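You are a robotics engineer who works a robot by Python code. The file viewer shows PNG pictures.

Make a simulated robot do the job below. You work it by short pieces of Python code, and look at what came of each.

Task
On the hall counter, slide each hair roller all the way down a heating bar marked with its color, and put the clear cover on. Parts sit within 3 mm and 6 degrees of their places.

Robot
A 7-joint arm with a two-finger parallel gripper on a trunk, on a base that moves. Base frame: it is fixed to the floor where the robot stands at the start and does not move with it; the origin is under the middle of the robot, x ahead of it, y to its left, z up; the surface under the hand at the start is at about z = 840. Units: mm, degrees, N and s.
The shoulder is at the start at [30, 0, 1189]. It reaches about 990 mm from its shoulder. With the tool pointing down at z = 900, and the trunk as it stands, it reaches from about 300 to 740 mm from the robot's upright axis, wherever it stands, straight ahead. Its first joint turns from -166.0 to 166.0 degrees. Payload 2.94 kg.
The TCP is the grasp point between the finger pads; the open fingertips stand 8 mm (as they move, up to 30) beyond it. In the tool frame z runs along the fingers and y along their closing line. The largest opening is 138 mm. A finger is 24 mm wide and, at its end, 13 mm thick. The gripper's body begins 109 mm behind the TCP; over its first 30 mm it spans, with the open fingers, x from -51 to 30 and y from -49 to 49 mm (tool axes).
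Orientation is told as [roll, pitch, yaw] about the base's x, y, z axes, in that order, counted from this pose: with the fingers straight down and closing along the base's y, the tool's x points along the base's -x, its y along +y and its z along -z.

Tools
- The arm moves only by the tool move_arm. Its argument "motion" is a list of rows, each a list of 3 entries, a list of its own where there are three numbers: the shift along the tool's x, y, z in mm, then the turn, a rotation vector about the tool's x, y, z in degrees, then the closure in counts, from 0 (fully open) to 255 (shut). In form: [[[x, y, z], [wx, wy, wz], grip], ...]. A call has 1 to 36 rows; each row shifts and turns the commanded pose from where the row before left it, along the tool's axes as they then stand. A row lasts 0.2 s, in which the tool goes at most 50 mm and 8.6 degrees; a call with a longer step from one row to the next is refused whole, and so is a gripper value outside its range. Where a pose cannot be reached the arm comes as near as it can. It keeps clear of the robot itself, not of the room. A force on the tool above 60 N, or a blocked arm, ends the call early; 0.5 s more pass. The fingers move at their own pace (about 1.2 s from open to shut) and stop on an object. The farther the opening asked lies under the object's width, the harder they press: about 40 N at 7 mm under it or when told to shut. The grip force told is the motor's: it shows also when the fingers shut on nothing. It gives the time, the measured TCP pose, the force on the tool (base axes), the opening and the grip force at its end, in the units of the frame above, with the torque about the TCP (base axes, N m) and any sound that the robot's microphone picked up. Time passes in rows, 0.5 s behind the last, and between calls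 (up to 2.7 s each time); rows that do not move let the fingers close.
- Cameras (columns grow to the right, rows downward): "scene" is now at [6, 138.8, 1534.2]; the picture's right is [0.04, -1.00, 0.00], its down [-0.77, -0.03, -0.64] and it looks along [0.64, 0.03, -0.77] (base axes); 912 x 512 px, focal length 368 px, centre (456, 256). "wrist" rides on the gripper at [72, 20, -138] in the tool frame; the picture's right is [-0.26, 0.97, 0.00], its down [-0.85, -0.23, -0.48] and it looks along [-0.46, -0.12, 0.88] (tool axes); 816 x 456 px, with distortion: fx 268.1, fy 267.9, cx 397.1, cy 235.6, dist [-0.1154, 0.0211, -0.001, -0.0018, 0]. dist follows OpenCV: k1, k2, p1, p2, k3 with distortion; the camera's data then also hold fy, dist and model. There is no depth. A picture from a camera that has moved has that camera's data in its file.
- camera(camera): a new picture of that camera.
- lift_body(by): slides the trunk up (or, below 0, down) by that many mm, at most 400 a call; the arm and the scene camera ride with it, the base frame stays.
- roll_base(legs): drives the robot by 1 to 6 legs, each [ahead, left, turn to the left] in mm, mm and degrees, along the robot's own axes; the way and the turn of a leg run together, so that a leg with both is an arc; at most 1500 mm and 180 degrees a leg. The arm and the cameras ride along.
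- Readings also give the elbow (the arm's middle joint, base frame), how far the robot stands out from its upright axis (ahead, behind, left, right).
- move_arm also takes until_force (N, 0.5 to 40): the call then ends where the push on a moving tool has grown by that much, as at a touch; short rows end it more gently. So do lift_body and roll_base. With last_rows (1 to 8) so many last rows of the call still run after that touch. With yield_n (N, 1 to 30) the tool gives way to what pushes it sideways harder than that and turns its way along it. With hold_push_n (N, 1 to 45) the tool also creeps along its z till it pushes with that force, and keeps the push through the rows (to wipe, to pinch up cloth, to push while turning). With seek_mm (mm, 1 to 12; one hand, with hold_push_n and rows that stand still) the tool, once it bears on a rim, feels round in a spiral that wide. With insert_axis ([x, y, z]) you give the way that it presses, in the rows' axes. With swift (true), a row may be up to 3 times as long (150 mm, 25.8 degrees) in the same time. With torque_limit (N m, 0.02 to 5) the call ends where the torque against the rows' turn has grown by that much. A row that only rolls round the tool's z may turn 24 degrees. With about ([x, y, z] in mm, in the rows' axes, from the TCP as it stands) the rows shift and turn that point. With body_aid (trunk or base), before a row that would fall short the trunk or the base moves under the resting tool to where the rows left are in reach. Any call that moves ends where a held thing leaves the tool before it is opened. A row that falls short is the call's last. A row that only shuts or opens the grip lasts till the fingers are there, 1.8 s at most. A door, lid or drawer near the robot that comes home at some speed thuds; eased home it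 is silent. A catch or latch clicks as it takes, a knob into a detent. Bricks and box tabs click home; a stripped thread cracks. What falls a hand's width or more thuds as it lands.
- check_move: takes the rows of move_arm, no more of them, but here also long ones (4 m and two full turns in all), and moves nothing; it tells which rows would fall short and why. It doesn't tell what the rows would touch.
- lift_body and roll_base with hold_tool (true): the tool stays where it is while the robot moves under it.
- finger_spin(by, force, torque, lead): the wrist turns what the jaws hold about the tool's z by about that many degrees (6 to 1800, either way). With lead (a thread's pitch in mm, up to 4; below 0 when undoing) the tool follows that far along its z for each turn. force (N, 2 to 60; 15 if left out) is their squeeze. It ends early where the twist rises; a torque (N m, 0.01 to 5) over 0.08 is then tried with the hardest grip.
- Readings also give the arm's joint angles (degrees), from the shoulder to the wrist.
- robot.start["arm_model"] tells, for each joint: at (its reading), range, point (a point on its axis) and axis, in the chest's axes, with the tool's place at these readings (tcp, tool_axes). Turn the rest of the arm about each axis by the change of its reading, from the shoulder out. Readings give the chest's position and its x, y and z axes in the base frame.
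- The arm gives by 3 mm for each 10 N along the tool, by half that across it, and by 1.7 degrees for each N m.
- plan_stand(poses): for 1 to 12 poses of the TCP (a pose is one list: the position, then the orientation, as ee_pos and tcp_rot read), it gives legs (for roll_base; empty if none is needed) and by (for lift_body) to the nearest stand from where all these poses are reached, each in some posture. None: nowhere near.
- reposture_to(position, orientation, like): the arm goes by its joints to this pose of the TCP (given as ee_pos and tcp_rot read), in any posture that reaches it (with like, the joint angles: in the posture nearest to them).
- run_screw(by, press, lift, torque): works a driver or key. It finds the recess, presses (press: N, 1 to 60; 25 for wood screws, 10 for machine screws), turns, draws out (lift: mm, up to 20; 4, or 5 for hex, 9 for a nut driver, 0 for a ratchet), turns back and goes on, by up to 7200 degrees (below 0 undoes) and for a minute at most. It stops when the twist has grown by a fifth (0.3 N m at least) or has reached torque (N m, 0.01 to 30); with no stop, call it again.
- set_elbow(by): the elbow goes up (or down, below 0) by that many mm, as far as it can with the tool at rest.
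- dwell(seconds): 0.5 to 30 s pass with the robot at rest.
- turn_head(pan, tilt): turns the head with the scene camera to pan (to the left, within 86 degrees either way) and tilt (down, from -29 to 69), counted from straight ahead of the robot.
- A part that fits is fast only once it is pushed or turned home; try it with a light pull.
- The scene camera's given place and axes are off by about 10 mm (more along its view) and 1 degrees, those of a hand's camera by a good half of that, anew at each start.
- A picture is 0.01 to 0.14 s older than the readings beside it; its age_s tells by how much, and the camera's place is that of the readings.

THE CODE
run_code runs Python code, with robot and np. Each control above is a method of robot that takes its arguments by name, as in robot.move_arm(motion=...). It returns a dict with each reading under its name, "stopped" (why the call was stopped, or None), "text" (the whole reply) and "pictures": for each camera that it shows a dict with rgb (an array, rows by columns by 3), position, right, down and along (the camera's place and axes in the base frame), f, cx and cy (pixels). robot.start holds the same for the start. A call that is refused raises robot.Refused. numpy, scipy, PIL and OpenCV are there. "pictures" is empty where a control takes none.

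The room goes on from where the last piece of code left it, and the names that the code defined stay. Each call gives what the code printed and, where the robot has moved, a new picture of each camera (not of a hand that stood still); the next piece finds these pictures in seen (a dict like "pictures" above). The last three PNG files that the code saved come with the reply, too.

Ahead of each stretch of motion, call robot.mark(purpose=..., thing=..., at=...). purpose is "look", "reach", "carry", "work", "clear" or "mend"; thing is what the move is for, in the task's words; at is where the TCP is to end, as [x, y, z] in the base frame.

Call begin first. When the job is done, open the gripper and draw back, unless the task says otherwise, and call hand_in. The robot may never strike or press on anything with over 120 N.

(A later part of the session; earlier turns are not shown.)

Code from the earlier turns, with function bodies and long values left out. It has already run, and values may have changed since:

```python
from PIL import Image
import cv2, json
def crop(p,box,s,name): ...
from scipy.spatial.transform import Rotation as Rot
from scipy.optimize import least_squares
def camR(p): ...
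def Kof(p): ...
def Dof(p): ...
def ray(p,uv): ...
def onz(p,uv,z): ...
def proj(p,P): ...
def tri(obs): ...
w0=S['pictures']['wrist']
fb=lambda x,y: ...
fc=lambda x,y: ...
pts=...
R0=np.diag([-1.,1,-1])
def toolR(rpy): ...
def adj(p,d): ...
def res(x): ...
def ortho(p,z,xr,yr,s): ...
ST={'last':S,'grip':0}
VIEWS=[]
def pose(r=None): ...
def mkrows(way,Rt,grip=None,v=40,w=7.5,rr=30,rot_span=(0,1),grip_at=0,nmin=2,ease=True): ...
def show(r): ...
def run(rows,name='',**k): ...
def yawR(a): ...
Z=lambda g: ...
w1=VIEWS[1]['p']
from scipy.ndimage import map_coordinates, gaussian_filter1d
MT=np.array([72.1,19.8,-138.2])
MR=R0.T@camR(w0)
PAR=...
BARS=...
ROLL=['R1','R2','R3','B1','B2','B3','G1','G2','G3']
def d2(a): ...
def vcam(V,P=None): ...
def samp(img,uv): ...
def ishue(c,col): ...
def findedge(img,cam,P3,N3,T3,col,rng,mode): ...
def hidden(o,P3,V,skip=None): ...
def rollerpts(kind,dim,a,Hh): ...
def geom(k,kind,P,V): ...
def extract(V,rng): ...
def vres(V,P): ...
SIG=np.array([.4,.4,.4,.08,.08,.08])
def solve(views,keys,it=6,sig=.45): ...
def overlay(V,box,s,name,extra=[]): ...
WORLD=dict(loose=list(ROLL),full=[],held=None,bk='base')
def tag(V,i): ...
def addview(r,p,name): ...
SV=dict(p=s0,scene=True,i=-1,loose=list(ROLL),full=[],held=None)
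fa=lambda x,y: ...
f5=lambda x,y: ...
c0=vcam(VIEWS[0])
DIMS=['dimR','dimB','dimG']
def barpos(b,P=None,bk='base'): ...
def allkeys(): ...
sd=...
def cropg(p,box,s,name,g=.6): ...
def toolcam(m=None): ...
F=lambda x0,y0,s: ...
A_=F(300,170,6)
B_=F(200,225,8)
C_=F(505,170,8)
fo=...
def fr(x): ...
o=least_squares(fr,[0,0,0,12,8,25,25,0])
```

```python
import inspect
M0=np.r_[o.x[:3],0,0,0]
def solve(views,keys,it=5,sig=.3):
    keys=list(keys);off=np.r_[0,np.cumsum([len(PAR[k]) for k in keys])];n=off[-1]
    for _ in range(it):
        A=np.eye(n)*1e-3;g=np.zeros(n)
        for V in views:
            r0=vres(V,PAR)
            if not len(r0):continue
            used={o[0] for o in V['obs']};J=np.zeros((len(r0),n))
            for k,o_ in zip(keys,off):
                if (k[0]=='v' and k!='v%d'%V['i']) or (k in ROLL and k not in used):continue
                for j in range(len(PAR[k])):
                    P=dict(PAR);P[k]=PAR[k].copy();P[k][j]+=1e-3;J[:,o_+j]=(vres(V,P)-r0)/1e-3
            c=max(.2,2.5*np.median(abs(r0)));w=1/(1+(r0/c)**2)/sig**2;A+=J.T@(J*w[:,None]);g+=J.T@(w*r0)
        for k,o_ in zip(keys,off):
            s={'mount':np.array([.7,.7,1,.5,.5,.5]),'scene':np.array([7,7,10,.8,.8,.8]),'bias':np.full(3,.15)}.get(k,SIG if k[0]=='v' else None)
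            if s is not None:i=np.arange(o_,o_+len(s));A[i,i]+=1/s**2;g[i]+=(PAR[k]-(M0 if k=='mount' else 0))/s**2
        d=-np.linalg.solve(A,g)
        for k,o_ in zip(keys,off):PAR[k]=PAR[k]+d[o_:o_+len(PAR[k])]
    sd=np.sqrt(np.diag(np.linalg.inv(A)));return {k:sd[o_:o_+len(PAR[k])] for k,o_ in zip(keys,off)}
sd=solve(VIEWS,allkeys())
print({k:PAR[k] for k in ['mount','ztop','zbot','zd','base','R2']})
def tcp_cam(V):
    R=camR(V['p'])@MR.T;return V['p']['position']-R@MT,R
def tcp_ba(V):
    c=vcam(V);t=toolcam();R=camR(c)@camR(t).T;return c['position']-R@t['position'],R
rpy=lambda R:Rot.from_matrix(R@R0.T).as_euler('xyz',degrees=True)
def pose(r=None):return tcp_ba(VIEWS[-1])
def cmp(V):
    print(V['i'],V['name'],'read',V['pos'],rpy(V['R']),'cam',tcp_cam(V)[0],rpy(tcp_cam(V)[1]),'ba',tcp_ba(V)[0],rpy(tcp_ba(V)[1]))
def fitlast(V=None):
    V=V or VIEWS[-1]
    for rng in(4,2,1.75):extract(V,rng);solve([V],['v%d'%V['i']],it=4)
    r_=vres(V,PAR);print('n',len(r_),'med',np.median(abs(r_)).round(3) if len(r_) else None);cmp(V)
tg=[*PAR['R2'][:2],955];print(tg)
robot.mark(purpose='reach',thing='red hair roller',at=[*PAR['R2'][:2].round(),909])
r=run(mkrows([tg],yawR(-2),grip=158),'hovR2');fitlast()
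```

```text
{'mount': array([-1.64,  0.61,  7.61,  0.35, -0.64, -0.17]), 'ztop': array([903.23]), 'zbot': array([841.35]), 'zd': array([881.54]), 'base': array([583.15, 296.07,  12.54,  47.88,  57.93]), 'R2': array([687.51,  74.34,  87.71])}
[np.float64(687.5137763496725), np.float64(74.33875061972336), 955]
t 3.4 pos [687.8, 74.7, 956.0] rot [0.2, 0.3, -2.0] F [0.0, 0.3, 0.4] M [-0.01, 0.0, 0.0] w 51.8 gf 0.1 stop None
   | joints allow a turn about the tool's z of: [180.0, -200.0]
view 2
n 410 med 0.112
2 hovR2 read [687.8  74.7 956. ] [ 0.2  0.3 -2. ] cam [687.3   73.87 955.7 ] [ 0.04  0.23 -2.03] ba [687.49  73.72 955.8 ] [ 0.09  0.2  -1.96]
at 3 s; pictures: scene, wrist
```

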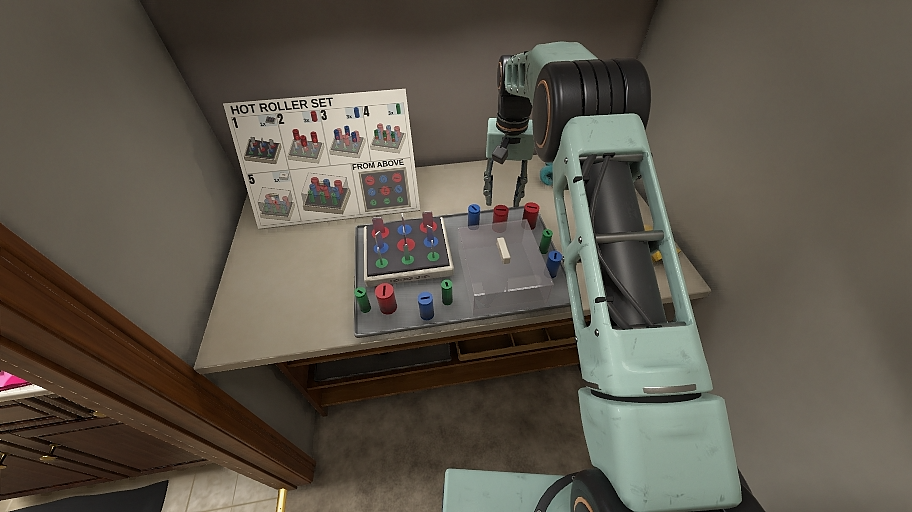

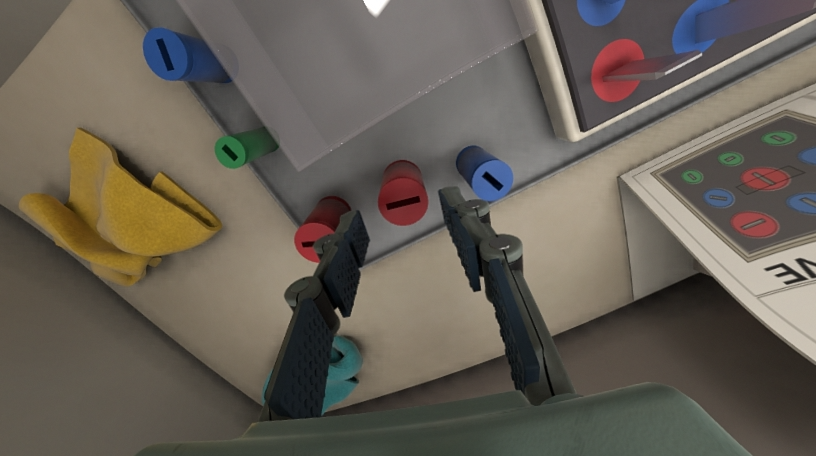

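```python
def gsolve(pr=True):
    sd=solve(VIEWS,allkeys(),it=3)
    if pr:print({k:PAR[k] for k in sd if k[0]!='v'})
    return sd
sd=gsolve()
for V in VIEWS:cmp(V)
r=run(mkrows([[*PAR['R2'][:2],908.5]],yawR(-2),v=18)+[Z(158),Z(200)],'gripR2')
VIEWS[-1]['loose'].remove('R2');WORLD['loose'].remove('R2');WORLD['held']='R2';VIEWS[-1]['held']='R2';fitlast()
cropg(VIEWS[-1]['p'],(300,140,540,330),6,'a.png')
```

```text
{'mount': array([-1.63,  0.62,  7.62,  0.34, -0.6 , -0.2 ]), 'ztop': array([903.25]), 'zbot': array([841.34]), 'zd': array([881.45]), 'mid': array([-1.99]), 'bias': array([-0.02,  0.01,  0.06]), 'base': array([583.09, 296.31,  12.57,  47.9 ,  57.95]), 'R1': array([435.17, 317.64,   6.18]), 'R2': array([687.5 ,  74.54,  87.75]), 'R3': array([700.22,  -1.18,  78.41]), 'B1': array([421.64, 232.78, 104.19]), 'B2': array([690.14, 140.69,  36.24]), 'B3': array([545.14, -39.79, -10.41]), 'G1': array([429.81, 366.18,  62.78]), 'G2': array([457.63, 191.9 ,  17.75]), 'G3': array([614.66, -30.71,  21.18]), 'dimR': array([18.46, 24.75,  4.87, 20.47]), 'dimB': array([14.97, 17.8 ,  4.8 , 16.95]), 'dimG': array([11.45, 11.82,  4.69, 13.48])}
0 start read [ 422.2   90.6 1117. ] [-0.1  0.   0. ] cam [ 423.    90.1 1116.4] [0. 0. 0.] ba [ 422.8    89.96 1116.03] [-0.07  0.02  0.06]
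1 wayR2 read [ 601.3   79.6 1039.1] [ 0.  -0.1  1.1] cam [ 600.     78.28 1037.85] [-0.12 -0.09  1.16] ba [ 600.05   78.36 1038.13] [-0.07 -0.06  1.06]
2 hovR2 read [687.8  74.7 956. ] [ 0.2  0.3 -2. ] cam [687.3   73.87 955.7 ] [ 0.04  0.23 -2.03] ba [687.41  73.88 955.78] [ 0.05  0.2  -1.99]
t 5.8 pos [688.1, 76.0, 909.6] rot [0.2, 0.2, -2.0] F [-0.7, 0.0, 0.2] M [-0.01, 0.01, 0.01] w 37.0 gf 30.5 stop None
   | mean force: [-0.05, 0.18, 0.04]
   | joints allow a turn about the tool's z of: [180.0, -200.0]
view 3
n 310 med 0.086
3 gripR2 read [688.1  76.  909.6] [ 0.2  0.2 -2. ] cam [687.4   74.64 908.14] [ 0.17  0.08 -1.97] ba [686.52  74.71 908.17] [ 0.09  0.09 -1.97]
at 6 s; pictures: scene, wrist, a.png
```

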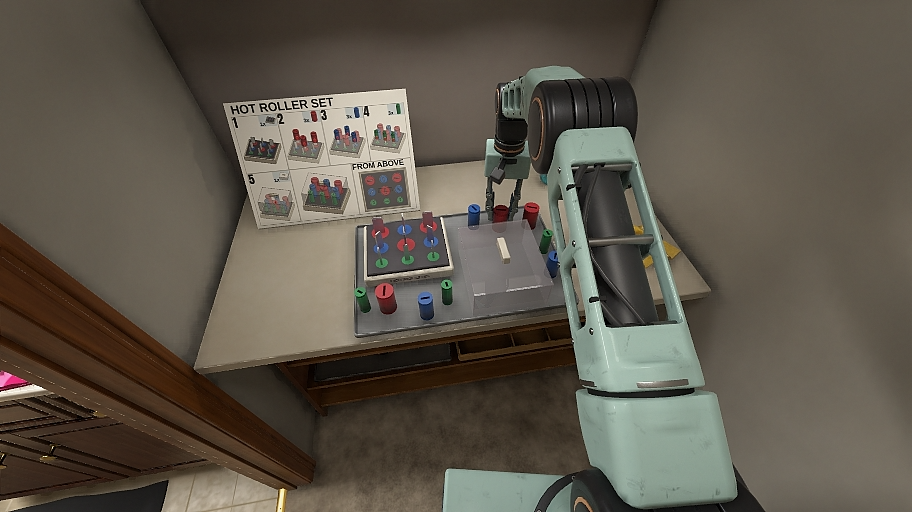

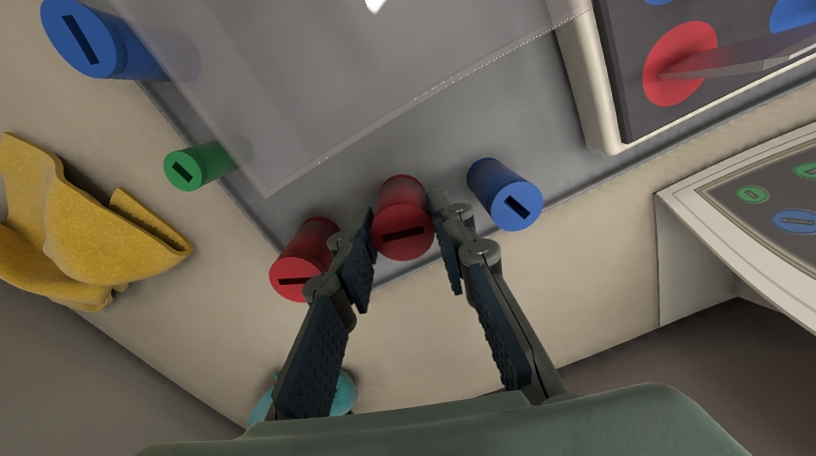

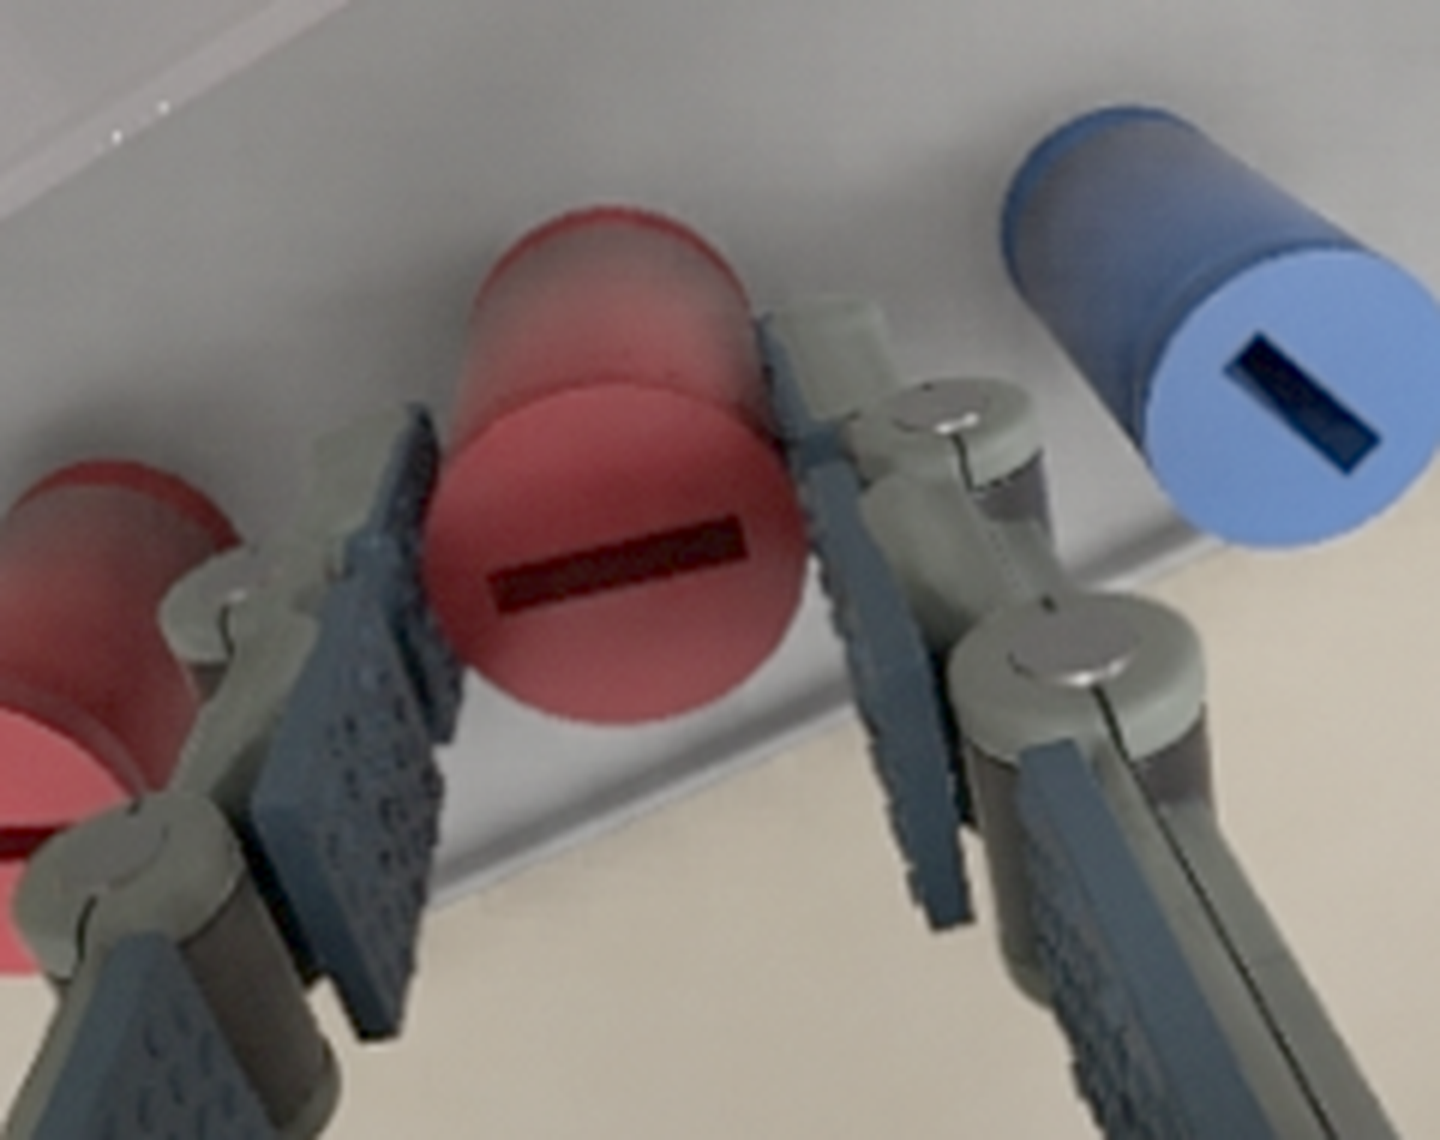

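```python
def upcam():
    t=toolcam();q=dict(t)
    for k in('position','right','down','along'):q[k]=R0@t[k]
    return q
def heldgeom(col,h,kind):
    p,n,t=rollerpts(kind,PAR['dim'+col],h[5],PAR['ztop'][0]-PAR['zbot'][0]);R=Rot.from_rotvec(np.radians([h[3],h[4],0])).as_matrix()
    return p@R.T+h[:3],n@R.T,t@R.T
def fitheld(col,h,V=None,name='a.png'):
    V=V or VIEWS[-1];cam=upcam();img=V['p']['rgb'].astype(float)*1.6;h=np.array(h,float);h0=h.copy()
    for rng in(5,3,1.75,1.75):
        ob=[]
        for kind in('top','slot','bot'):
            if kind=='slot' and rng>4:continue
            P3,N3,T3=heldgeom(col,h,kind);uv,n,ok=findedge(img,cam,P3,N3,T3,col,min(rng,2) if kind=='bot' else rng,kind)
            if kind=='bot':ok&=((cam['position']-P3)*N3).sum(1)>12
            ob.append((kind,ok,uv[ok],n[ok]))
        f=lambda h:np.concatenate([((proj(cam,heldgeom(col,h,k)[0][ok])-uv)*n).sum(1)+PAR['bias'][int(k=='slot')] for k,ok,uv,n in ob]+[(h-h0)*.02])
        o=least_squares(f,h,loss='cauchy',f_scale=.25);h=o.x
    bot=heldgeom(col,h,'bot')[0].mean(0)
    print('held',h,'bottom',bot,'n',[int(o_[1].sum()) for o_ in ob],'med',np.median(abs(o.fun)).round(3))
    box=(340,150,470,280);s=7;im=np.array(Image.fromarray(np.clip(img,0,255).astype(np.uint8)).crop(box).resize((130*s,130*s),Image.BICUBIC))
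    g=lambda q:tuple(int(v) for v in np.round((q-box[:2]+.5)*s-.5))
    for k,ok,uv,n in ob:
        for q in proj(cam,heldgeom(col,h,k)[0]):cv2.circle(im,g(q),1,(255,255,255),-1)
        for q in uv:cv2.circle(im,g(q),2,(255,255,0),1)
    if name:Image.fromarray(im).save(name)
    return h,bot
h,bot=fitheld('R',[0,0,-5,0,0,89.7])
overlay(VIEWS[3],(0,0,816,330),2,'b.png')
```

```text
held [ 1.05 -0.22 -5.09 -0.14  0.02 90.34] bottom [  1.03  -0.36 -67.  ] n [27, 8, 17] med 0.08
at 6 s; pictures: a.png, b.png
```

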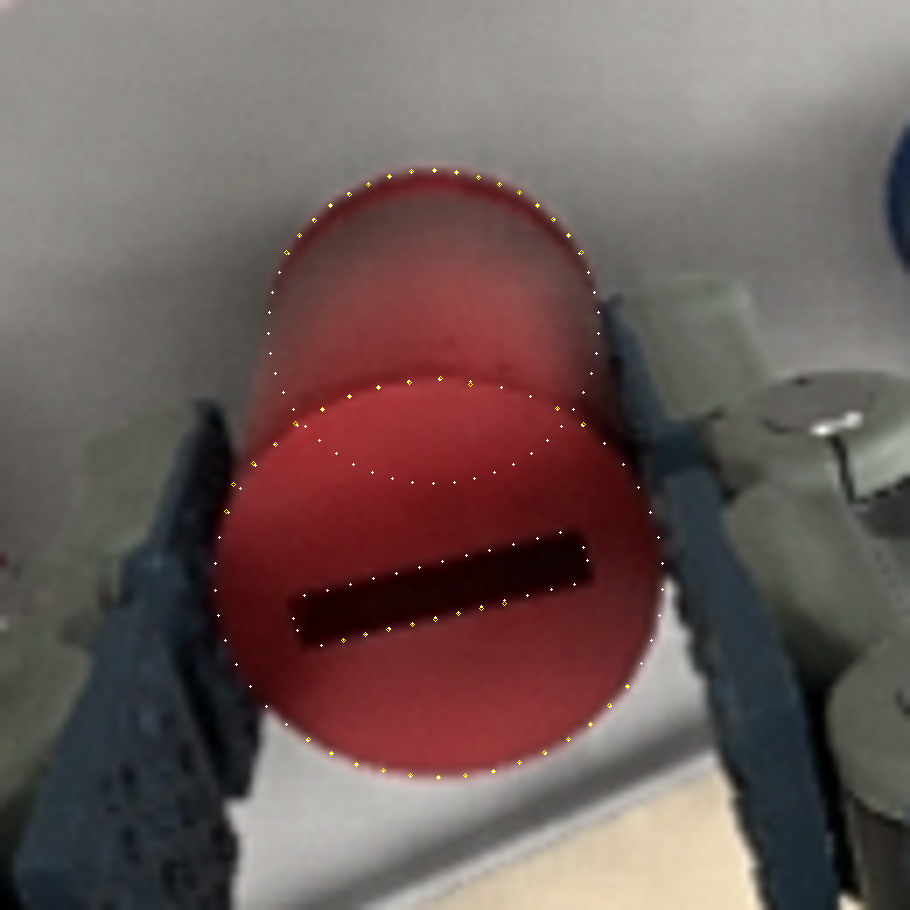

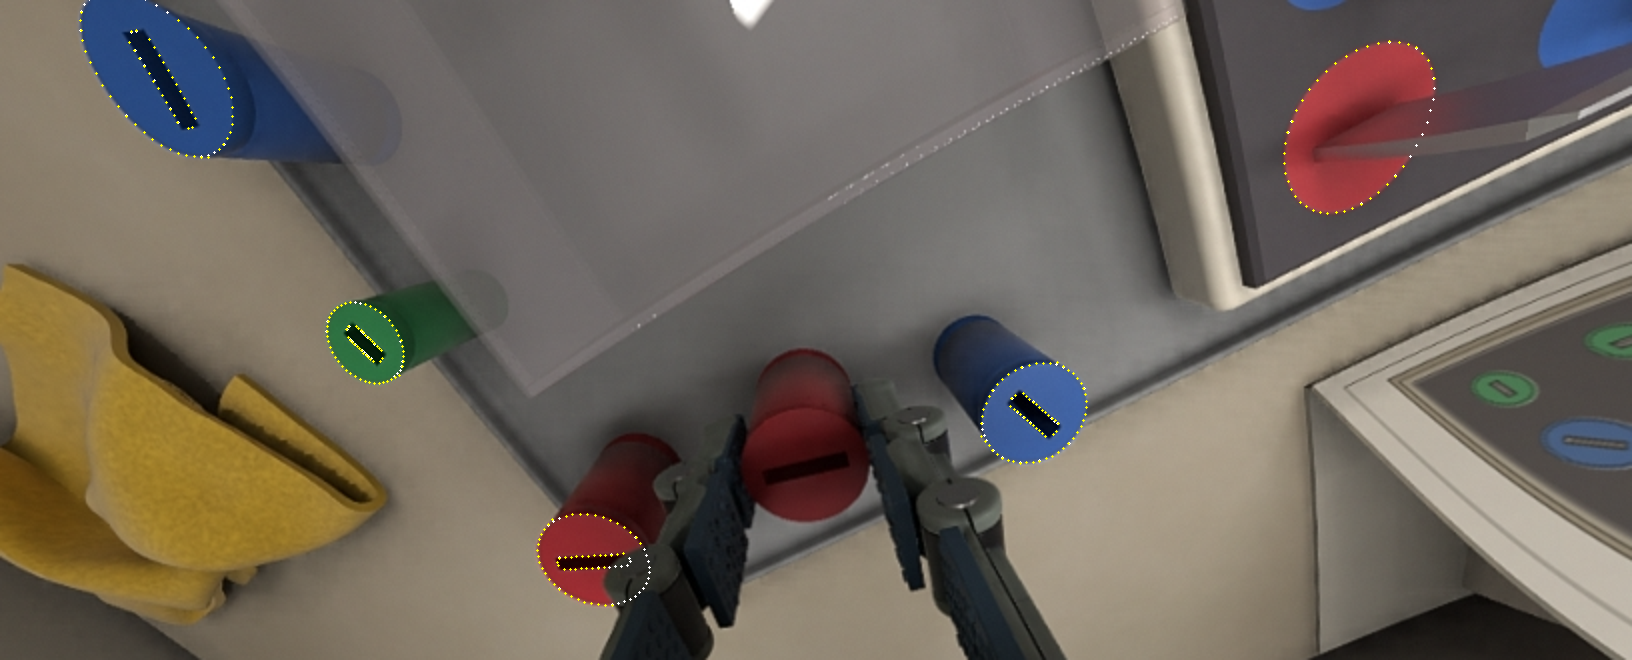

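```python
for k,q in dict(tip_gr=fa(569,497),tip_br=fa(636,811),tip_rr=fa(690,1103)).items():
    print(k,*tri([(vcam(VIEWS[0]),fc(*pts[k][1])),(vcam(VIEWS[1]),q)]))
def fitheld(col,h,V=None,name='a.png'):
    V=V or VIEWS[-1];cam=upcam();img=V['p']['rgb'].astype(float)*2.4;h=np.array(h,float);h0=h.copy()
    for rng in(5,3,1.75,1.75):
        ob=[]
        for kind in('top','slot','bot'):
            if kind=='slot' and rng>4:continue
            P3,N3,T3=heldgeom(col,h,kind);uv,n,ok=findedge(img,cam,P3,N3,T3,col,min(rng,2) if kind=='bot' else rng,kind)
            if kind=='bot':ok&=((cam['position']-P3)*N3).sum(1)>12
            ob.append((kind,ok,uv[ok],n[ok]))
        f=lambda h:np.concatenate([((proj(cam,heldgeom(col,h,k)[0][ok])-uv)*n).sum(1)+PAR['bias'][int(k=='slot')] for k,ok,uv,n in ob]+[(h-h0)*[.02,.02,.02,.15,.15,.02]])
        o=least_squares(f,h,loss='cauchy',f_scale=.25);h=o.x
    bot=heldgeom(col,h,'bot')[0].mean(0)
    print('held',h,'bottom',bot,'n',[int(o_[1].sum()) for o_ in ob],'med',np.median(abs(o.fun)).round(3))
    box=(330,130,480,280);s=6;im=np.array(Image.fromarray(np.clip(img*.6,0,255).astype(np.uint8)).crop(box).resize((150*s,150*s),Image.BICUBIC))
    g=lambda q:tuple(int(v) for v in np.round((q-box[:2]+.5)*s-.5))
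    for k,ok,uv,n in ob:
        for q in proj(cam,heldgeom(col,h,k)[0]):cv2.circle(im,g(q),1,(255,255,255),-1)
        for q in uv:cv2.circle(im,g(q),2,(255,255,0),1)
    if name:Image.fromarray(im).save(name)
    return h,bot
h,bot=fitheld('R',h,name=None)
def placepose(b,h,bot,zb,near):
    c,a=barpos(b,None,WORLD['bk']);psi=a-h[5];psi=near+(psi-near+90)%180-90
    U=Rot.from_euler('z',psi,degrees=True).as_matrix()@Rot.from_rotvec(np.radians([h[3],h[4],0])).as_matrix().T
    return np.array([c[0],c[1],zb])-U@bot,U@R0
def err(b,h,bot):
    p,R=pose();U=R@R0.T;c,a=barpos(b,None,WORLD['bk']);B=p+U@bot;T=p+U@h[:3]
    print('bottom err along/across bar',((B-c)@d2(a)).round(2),((B-c)@d2(a+90)).round(2),'top',((T-c)@d2(a)).round(2),((T-c)@d2(a+90)).round(2),'height over deck',(B[2]-c[2]).round(2),'angle',((rpy(R)[2]+h[5]-a+90)%180-90).round(2))
def barwire(b,H=50):
    c,a=barpos(b,None,WORLD['bk']);L=PAR['dim'+b[0].upper()][1]/2-1
    return np.array([c+d2(a)*t*L+[0,0,z] for t in np.linspace(-1,1,7) for z in(0,H)]+[c+d2(a)*t*L+[0,0,z] for t in(-1,1) for z in np.linspace(0,H,10)])
T,Rt=placepose('rl',h,bot,943,12);print(T,rpy(Rt));p=pose()[0]
robot.mark(purpose='carry',thing='red hair roller',at=[*T[:2].round(),948])
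r=run(mkrows([[p[0],p[1],1028],[T[0],T[1],1026],T],Rt,rr=45,rot_span=(.2,.9)),'hov_rl');fitlast()
h,bot=fitheld('R',h);err('rl',h,bot)
overlay(VIEWS[-1],(200,20,520,280),4,'b.png',[barwire(b) for b in BARS])
```

```text
tip_gr [548.74 229.12 930.86] [array([0.3, 0.1]), array([-0.4, -0.1])]
tip_br [594.02 239.58 931.  ] [array([-0.2, -0.1]), array([0.3, 0.1])]
tip_rr [641.37 248.62 932.61] [array([0.2, 0.1]), array([-0.4, -0.1])]
held [ 0.98 -0.21 -4.96 -0.14 -0.02 89.51] bottom [  1.    -0.36 -66.87] n [36, 27, 17] med 0.097
[ 616.23  363.27 1009.87] [ 0.14  0.02 13.06]
t 8.9 pos [615.9, 365.9, 1011.5] rot [0.4, -0.2, 13.1] F [0.6, -0.5, -0.7] M [0.0, 0.0, -0.03] w 37.0 gf 31.2 stop None
   | joints allow a turn about the tool's z of: [160.0, -200.0]
view 4
n 535 med 0.069
4 hov_rl read [ 615.9  365.9 1011.5] [ 0.4 -0.2 13.1] cam [ 615.61  364.68 1009.84] [ 0.42 -0.23 13.18] ba [ 617.13  364.22 1009.69] [ 0.32 -0.21 13.12]
held [ 0.39 -0.05 -3.76  0.76 -2.12 90.17] bottom [  2.69   0.77 -65.62] n [40, 28, 2] med 0.132
bottom err along/across bar 2.08 -3.03 top 0.88 -0.52 height over deck 62.64 angle 0.72
at 9 s; pictures: scene, wrist, a.png, b.png
```

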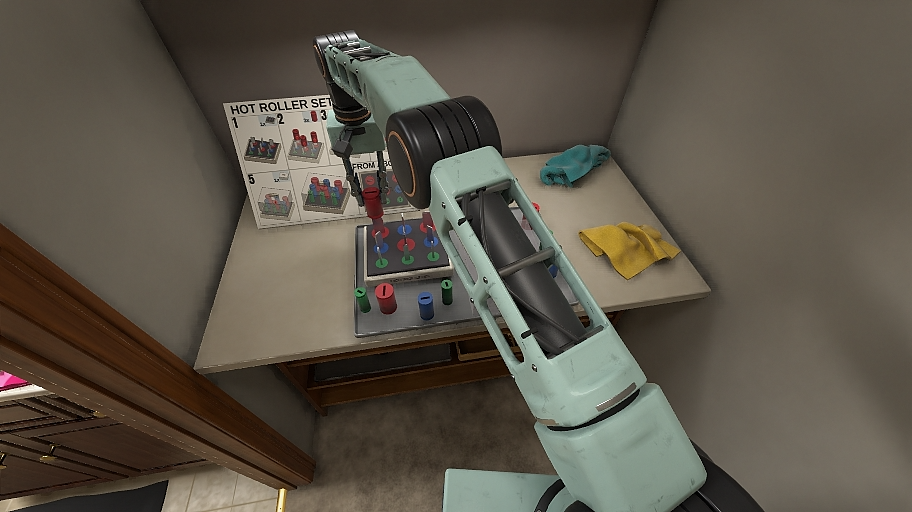

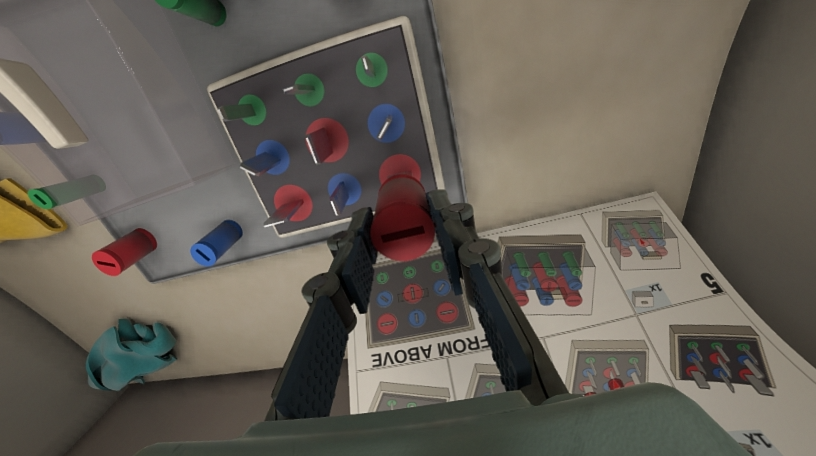

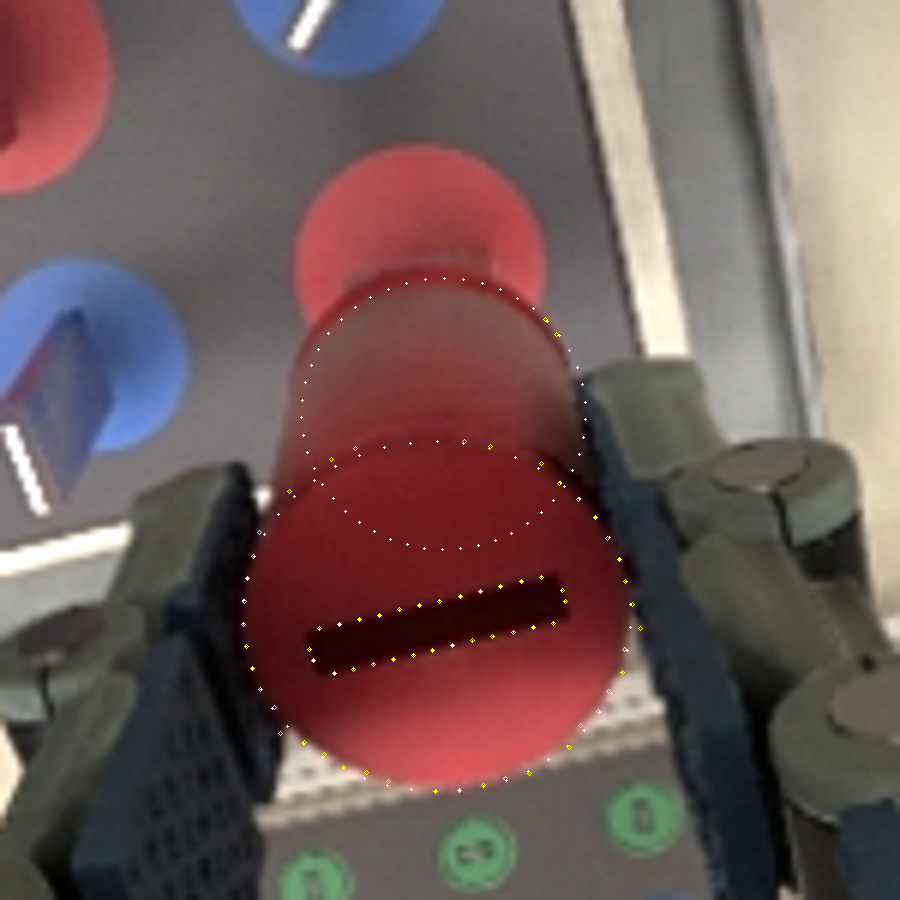

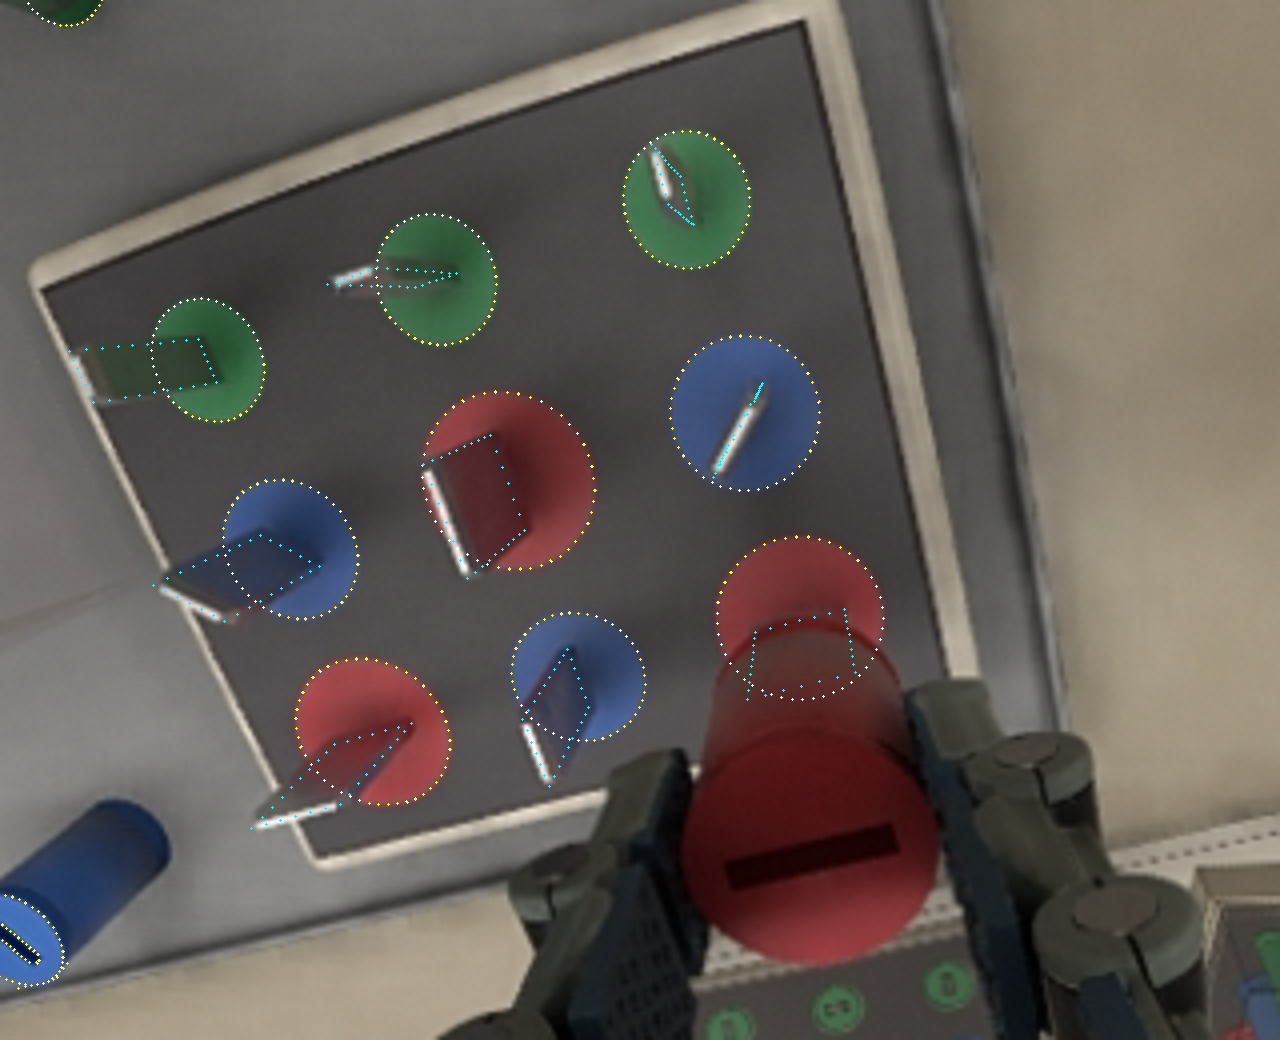

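```python
def fitheld(col,h,V=None,name='a.png',rngs=(3,1.75,1.5),pw=(.05,.05,.3,.4,.4,.02)):
    V=V or VIEWS[-1];cam=upcam();img=V['p']['rgb'].astype(float)*2.4;h=np.array(h,float);h0=h.copy()
    for rng in rngs:
        ob=[]
        for kind in('top','slot','bot'):
            P3,N3,T3=heldgeom(col,h,kind)
            if kind=='bot':
                uv0=proj(cam,P3);t=proj(cam,P3+.1*T3)-uv0;t/=np.linalg.norm(t,axis=1,keepdims=True);n=np.c_[t[:,1],-t[:,0]];n*=np.sign(((proj(cam,P3+.1*N3)-uv0)*n).sum(1))[:,None]
                s=np.arange(-4,4.01,.1);pr=samp(img,uv0[:,None]+n[:,None]*s[None,:,None]);Y=pr@[.3,.59,.11];f_=np.concatenate([Y[...,None]*1.5,(pr-Y[...,None])*.8],-1)
                g=np.linalg.norm(gaussian_filter1d(f_,5,axis=1,order=1),axis=2);g[:,(s<-1.25)|(s>min(rng,2))]=0;k=g.argmax(1)
                uv=uv0+n*s[k][:,None];ok=(g.max(1)>1.2)&(s[k]>-1.15)&(s[k]<min(rng,2)-.11)&(((cam['position']-P3)*N3).sum(1)>12)
            else:uv,n,ok=findedge(img,cam,P3,N3,T3,col,rng,kind)
            ob.append((kind,ok,uv[ok],n[ok]))
        f=lambda h:np.concatenate([((proj(cam,heldgeom(col,h,k)[0][ok])-uv)*n).sum(1)+PAR['bias'][int(k=='slot')] for k,ok,uv,n in ob]+[(h-h0)*pw])
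        o=least_squares(f,h,loss='cauchy',f_scale=.25);h=o.x
    bot=heldgeom(col,h,'bot')[0].mean(0)
    print('held',h,'bottom',bot,'n',[int(o_[1].sum()) for o_ in ob],'med',np.median(abs(o.fun)).round(3))
    box=(330,130,480,280);s=6;im=np.array(Image.fromarray(np.clip(img*.6,0,255).astype(np.uint8)).crop(box).resize((150*s,150*s),Image.BICUBIC))
    g=lambda q:tuple(int(v) for v in np.round((q-box[:2]+.5)*s-.5))
    for k,ok,uv,n in ob:
        for q in proj(cam,heldgeom(col,h,k)[0]):cv2.circle(im,g(q),1,(255,255,255),-1)
        for q in uv:cv2.circle(im,g(q),2,(255,255,0),1)
    if name:Image.fromarray(im).save(name)
    return h,bot
hg,botg=fitheld('R',[.98,-.21,-4.96,0,0,89.5],VIEWS[3],None)
h,bot=fitheld('R',hg,rngs=(1.5,1.5))
sd=gsolve()
for V in VIEWS:cmp(V)
err('rl',h,bot);err('rl',hg,botg)
print([V['r']['robot x, y, heading'] for V in VIEWS[2:]],[V['r']['chest position'] for V in VIEWS[2:]])
```

```text
held [ 0.97 -0.21 -4.96 -0.13 -0.01 89.52] bottom [  0.98  -0.35 -66.86] n [36, 27, 17] med 0.102
held [ 0.59 -0.11 -4.14 -0.22 -0.11 89.68] bottom [  0.7   -0.35 -66.05] n [36, 28, 17] med 0.123
{'mount': array([-2.  ,  0.59,  7.6 ,  0.34, -0.53, -0.42]), 'ztop': array([902.99]), 'zbot': array([841.18]), 'zd': array([881.27]), 'mid': array([-1.99]), 'bias': array([-0.02,  0.07,  0.07]), 'base': array([582.22, 296.18,  12.8 ,  47.94,  58.  ]), 'R1': array([434.18, 317.02,   6.4 ]), 'R2': array([687.67,  74.66,  87.97]), 'R3': array([700.75,  -1.08,  78.38]), 'B1': array([420.95, 232.11, 104.41]), 'B2': array([690.03, 140.82,  36.77]), 'B3': array([545.64, -40.42, -10.11]), 'G1': array([428.62, 365.56,  62.96]), 'G2': array([457.13, 191.31,  17.92]), 'G3': array([615.22, -31.  ,  21.36]), 'dimR': array([18.48, 24.96,  5.  , 20.48]), 'dimB': array([14.99, 17.98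,  4.96, 16.96]), 'dimG': array([11.49, 12.01,  4.91, 13.47])}
0 start read [ 422.2   90.6 1117. ] [-0.1  0.   0. ] cam [ 423.    90.1 1116.4] [0. 0. 0.] ba [ 422.72   89.54 1116.23] [-0.09  0.01  0.04]
1 wayR2 read [ 601.3   79.6 1039.1] [ 0.  -0.1  1.1] cam [ 600.     78.28 1037.85] [-0.12 -0.09  1.16] ba [ 600.17   78.37 1038.21] [-0.05 -0.07  1.07]
2 hovR2 read [687.8  74.7 956. ] [ 0.2  0.3 -2. ] cam [687.3   73.87 955.7 ] [ 0.04  0.23 -2.03] ba [687.65  74.16 955.72] [ 0.11  0.2  -1.97]
3 gripR2 read [688.1  76.  909.6] [ 0.2  0.2 -2. ] cam [687.4   74.64 908.14] [ 0.17  0.08 -1.97] ba [686.74  74.99 908.06] [ 0.15  0.09 -1.95]
4 hov_rl read [ 615.9  365.9 1011.5] [ 0.4 -0.2 13.1] cam [ 615.61  364.68 1009.84] [ 0.42 -0.23 13.18] ba [ 616.05  364.47 1009.69] [ 0.37 -0.22 13.14]
bottom err along/across bar 1.17 -1.13 top 1.01 -0.78 height over deck 62.38 angle 0.02
bottom err along/across bar 1.18 -1.41 top 0.92 -1.17 height over deck 61.56 angle -0.14
[[-2.5, -0.7, -0.0], [-2.5, -0.7, -0.0], [-2.5, -0.7, -0.0]] [[-0.9, -0.5, 1188.6], [-0.8, -0.4, 1188.6], [-0.7, -0.3, 1188.6]]
at 9 s; pictures: a.png
```

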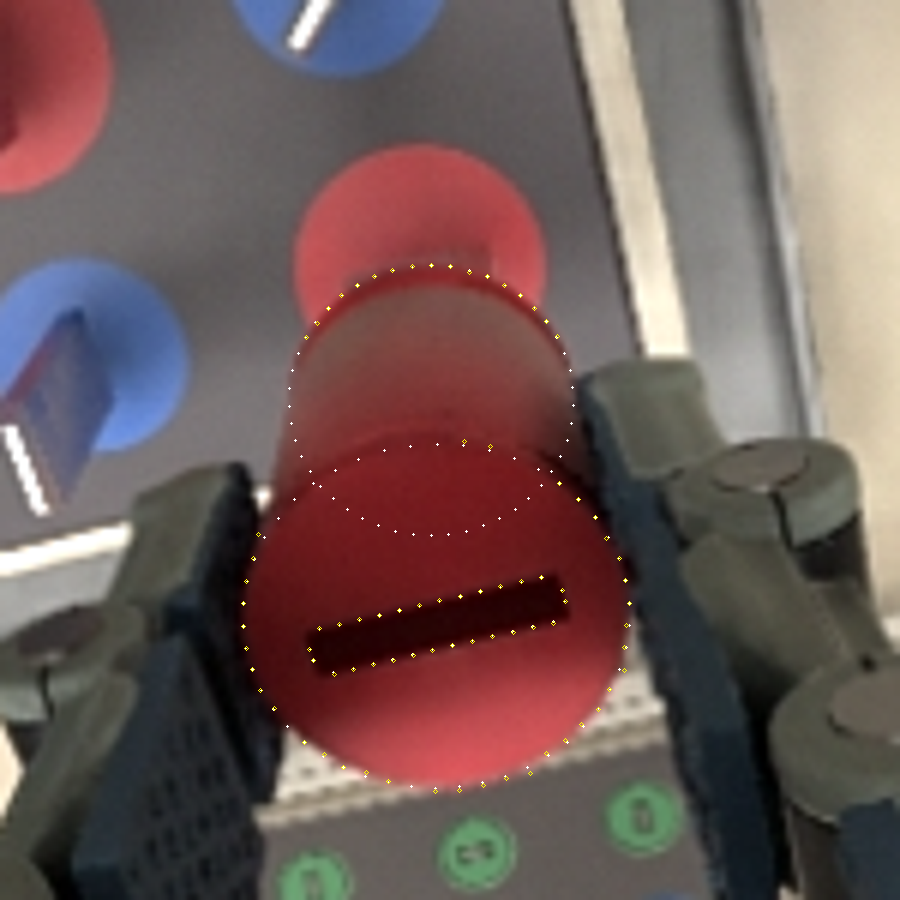

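```python
h,bot=fitheld('R',hg,rngs=(1.5,1.5),pw=(.05,.05,2,.4,.4,.02),name=None);err('rl',h,bot)
def insert(b,h,bot,F=7):
    near=rpy(pose()[1])[2];zd=PAR['zd'][0]
    T1,Rt=placepose(b,h,bot,zd+54,near);T2,_=placepose(b,h,bot,zd-2.0,near)
    r=run(mkrows([T1,T2],Rt,v=5,rr=1,rot_span=(0,.12),ease=False),'in_'+b,until_force=F)
    fitlast();err(b,h,bot);return r
robot.mark(purpose='work',thing='red hair roller',at=placepose('rl',h,bot,PAR['zd'][0],13)[0].round().tolist())
r=insert('rl',h,bot)
h2,bot2=fitheld('R',h);err('rl',h2,bot2)
```

```text
held [ 0.62 -0.32 -4.41 -0.23 -0.01 89.93] bottom [  0.62  -0.56 -66.21] n [36, 28, 17] med 0.119
bottom err along/across bar 0.96 -1.05 top 0.8 -0.81 height over deck 62.21 angle 0.27
t 11.8 pos [618.2, 364.1, 948.5] rot [0.2, 0.0, 12.6] F [-1.5, 2.0, 1.6] M [0.11, 0.12, -0.03] w 37.0 gf 31.6 stop None
   | joints allow a turn about the tool's z of: [160.0, -200.0]
view 5
n 451 med 0.058
5 in_rl read [618.2 364.1 948.5] [ 0.2  0.  12.6] cam [615.65 363.22 947.28] [ 0.06  0.   12.67] ba [615.91 363.14 948.01] [ 0.07  0.01 12.7 ]
bottom err along/across bar -0.66 -0.36 top -0.49 -0.36 height over deck 0.52 angle -0.17
held [ 0.82 -0.35 -4.81 -0.14  0.09 89.91] bottom [  0.73  -0.51 -66.62] n [39, 28, 14] med 0.119
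bottom err along/across bar -0.6 -0.46 top -0.52 -0.57 height over deck 0.12 angle -0.2
at 12 s; pictures: scene, wrist, a.png
```

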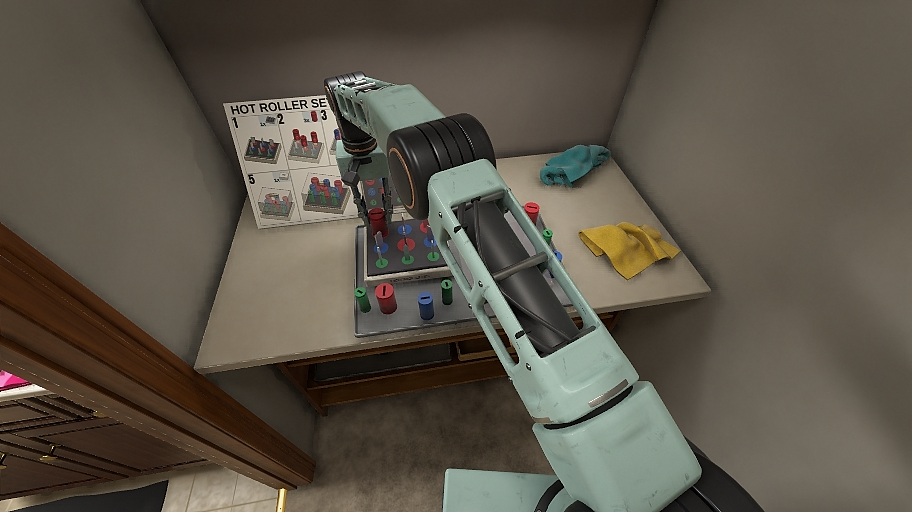

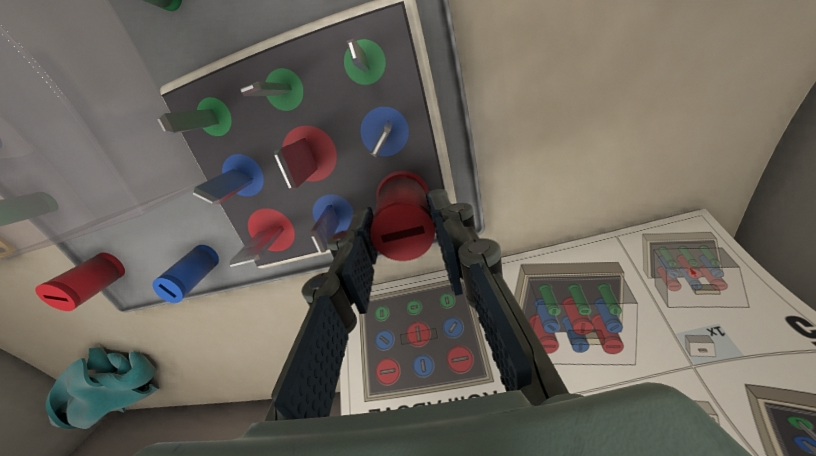

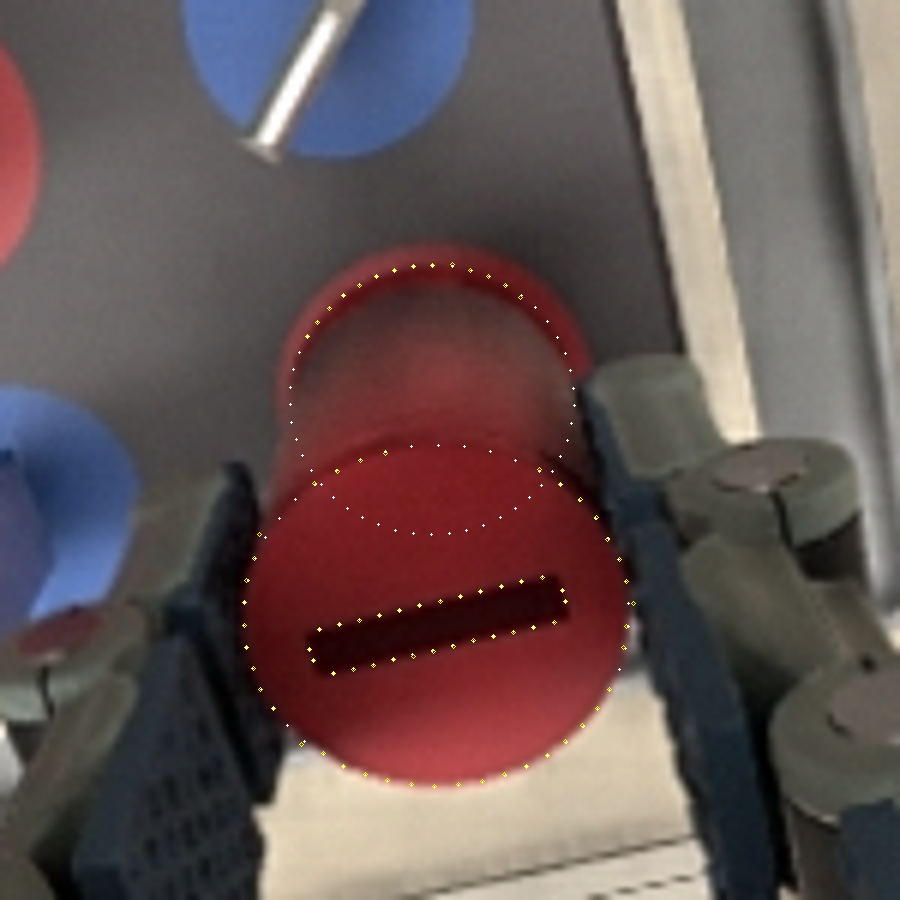

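```python
def mkrows(way,Rt,grip=None,v=42,w=7.8,rr=30,rot_span=(0,1),grip_at=0,nmin=2,ease=(2.2,3.6)):
    p0,Ra=pose(); W=[p0]+[np.array(q,float) for q in way]
    path=[W[0]]
    for i in range(1,len(W)-1):
        a,b,c=W[i-1:i+2];la=np.linalg.norm(b-a);lc=np.linalg.norm(c-b)
        A=b+(a-b)/la*min(rr,la/2);C=b+(c-b)/lc*min(rr,lc/2)
        for t in np.linspace(0,1,12):path.append((1-t)**2*A+2*t*(1-t)*b+t*t*C)
    path.append(W[-1]);path=np.array(path)
    s=np.r_[0,np.cumsum(np.linalg.norm(np.diff(path,axis=0),axis=1))];L=s[-1]
    if Rt is None:Rt=Ra
    rv=Rot.from_matrix(Ra.T@Rt).as_rotvec();ang=np.degrees(np.linalg.norm(rv))
    for n in range(nmin,35):
        k=np.arange(n)+.5; vel=np.minimum(1,np.minimum((k+.3)/ease[0],(n-k+.1)/ease[1])) if ease else np.ones(n)
        u=np.r_[0,np.cumsum(vel)]/vel.sum()
        ur=np.clip((u-rot_span[0])/(rot_span[1]-rot_span[0]),0,1)
        if np.diff(u).max()*L<=v and np.diff(ur).max()*ang<=w:break
    P=np.array([np.interp(u*L,s,path[:,j]) for j in range(3)]).T
    Rs=[Ra@Rot.from_rotvec(rv*t).as_matrix() for t in ur]
    rows=[]
    for i in range(n):
        g=ST['grip'] if grip is None or u[i]<grip_at else grip
        rows.append([(Rs[i].T@(P[i+1]-P[i])).tolist(),np.degrees(Rot.from_matrix(Rs[i].T@Rs[i+1]).as_rotvec()).tolist(),int(g)])
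    ST['P']=P;ST['Rs']=Rs
    return rows
cnt=lambda w:int(round(255*(1-w/138)))
def release(b,wopen,up=40):
    p,R=pose();robot.mark(purpose='clear',thing=NAME[b[0].upper()],at=[round(p[0]),round(p[1]),round(p[2]+up)])
    g=cnt(wopen);rows=[Z(g)]+mkrows([p+[0,0,up]],None,grip=g,v=20,ease=(2,1.5))
    WORLD['held']=None;WORLD['full'].append(b);r=run(rows,'up_'+b);fitlast();return r
NAME={'R':'red hair roller','B':'blue hair roller','G':'green hair roller'}
def pick(k,psi,wopen,dz=5,zc=985):
    c=PAR[k];T=[c[0],c[1],PAR['ztop'][0]+dz];robot.mark(purpose='reach',thing=NAME[k[0]],at=np.round(T).tolist())
    g=cnt(wopen);rows=mkrows([[c[0],c[1],zc],T],yawR(psi),grip=g,rot_span=(0,.75));rows+=[Z(g),Z(cnt(2*PAR['dim'+k[0]][0]-7))]
    WORLD['loose'].remove(k);WORLD['held']=k;r=run(rows,'grip'+k);fitlast()
    p,R=pose();U=R@R0.T;q=U.T@(np.array([c[0],c[1],PAR['ztop'][0]])-p);print('expected',q,c[2]-rpy(R)[2])
    return fitheld(k[0],[q[0],-.3,q[2],0,0,c[2]-rpy(R)[2]],pw=(.05,.05,3,.4,.4,.02))
r=release('rl',52)
hg,botg=pick('R3',-11.6,52)
```

```text
t 13.1 pos [616.6, 362.5, 986.1] rot [0.3, 0.0, 12.6] F [-0.5, -0.3, 0.1] M [-0.07, 0.0, 0.01] w 52.0 gf 0.0 stop None
   | joints allow a turn about the tool's z of: [160.0, -200.0]
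view 6
n 494 med 0.069
6 up_rl read [616.6 362.5 986.1] [ 0.3  0.  12.6] cam [616.39 363.75 986.85] [ 0.09 -0.07 12.59] ba [616.34 361.84 986.35] [ 0.1  -0.06 12.69]
t 17.3 pos [701.0, -0.9, 909.4] rot [0.1, 0.1, -11.5] F [0.3, -0.3, -1.0] M [-0.01, -0.02, 0.01] w 36.9 gf 31.4 stop None
   | mean force: [0.0, 0.13, 0.05]
   | joints allow a turn about the tool's z of: [180.0, -200.0]
view 7
n 130 med 0.08
7 gripR3 read [701.   -0.9 909.4] [  0.1   0.1 -11.5] cam [698.46  -0.69 908.46] [  0.     0.11 -11.65] ba [699.39  -0.41 908.14] [  0.01   0.06 -11.55]
expected [ 1.48 -0.38 -5.15] 89.92784882897202
held [ 1.52 -0.52 -5.15  0.02  0.04 89.91] bottom [  1.48  -0.5  -66.96] n [37, 27, 17] med 0.068
at 17 s; pictures: scene, wrist, a.png
```

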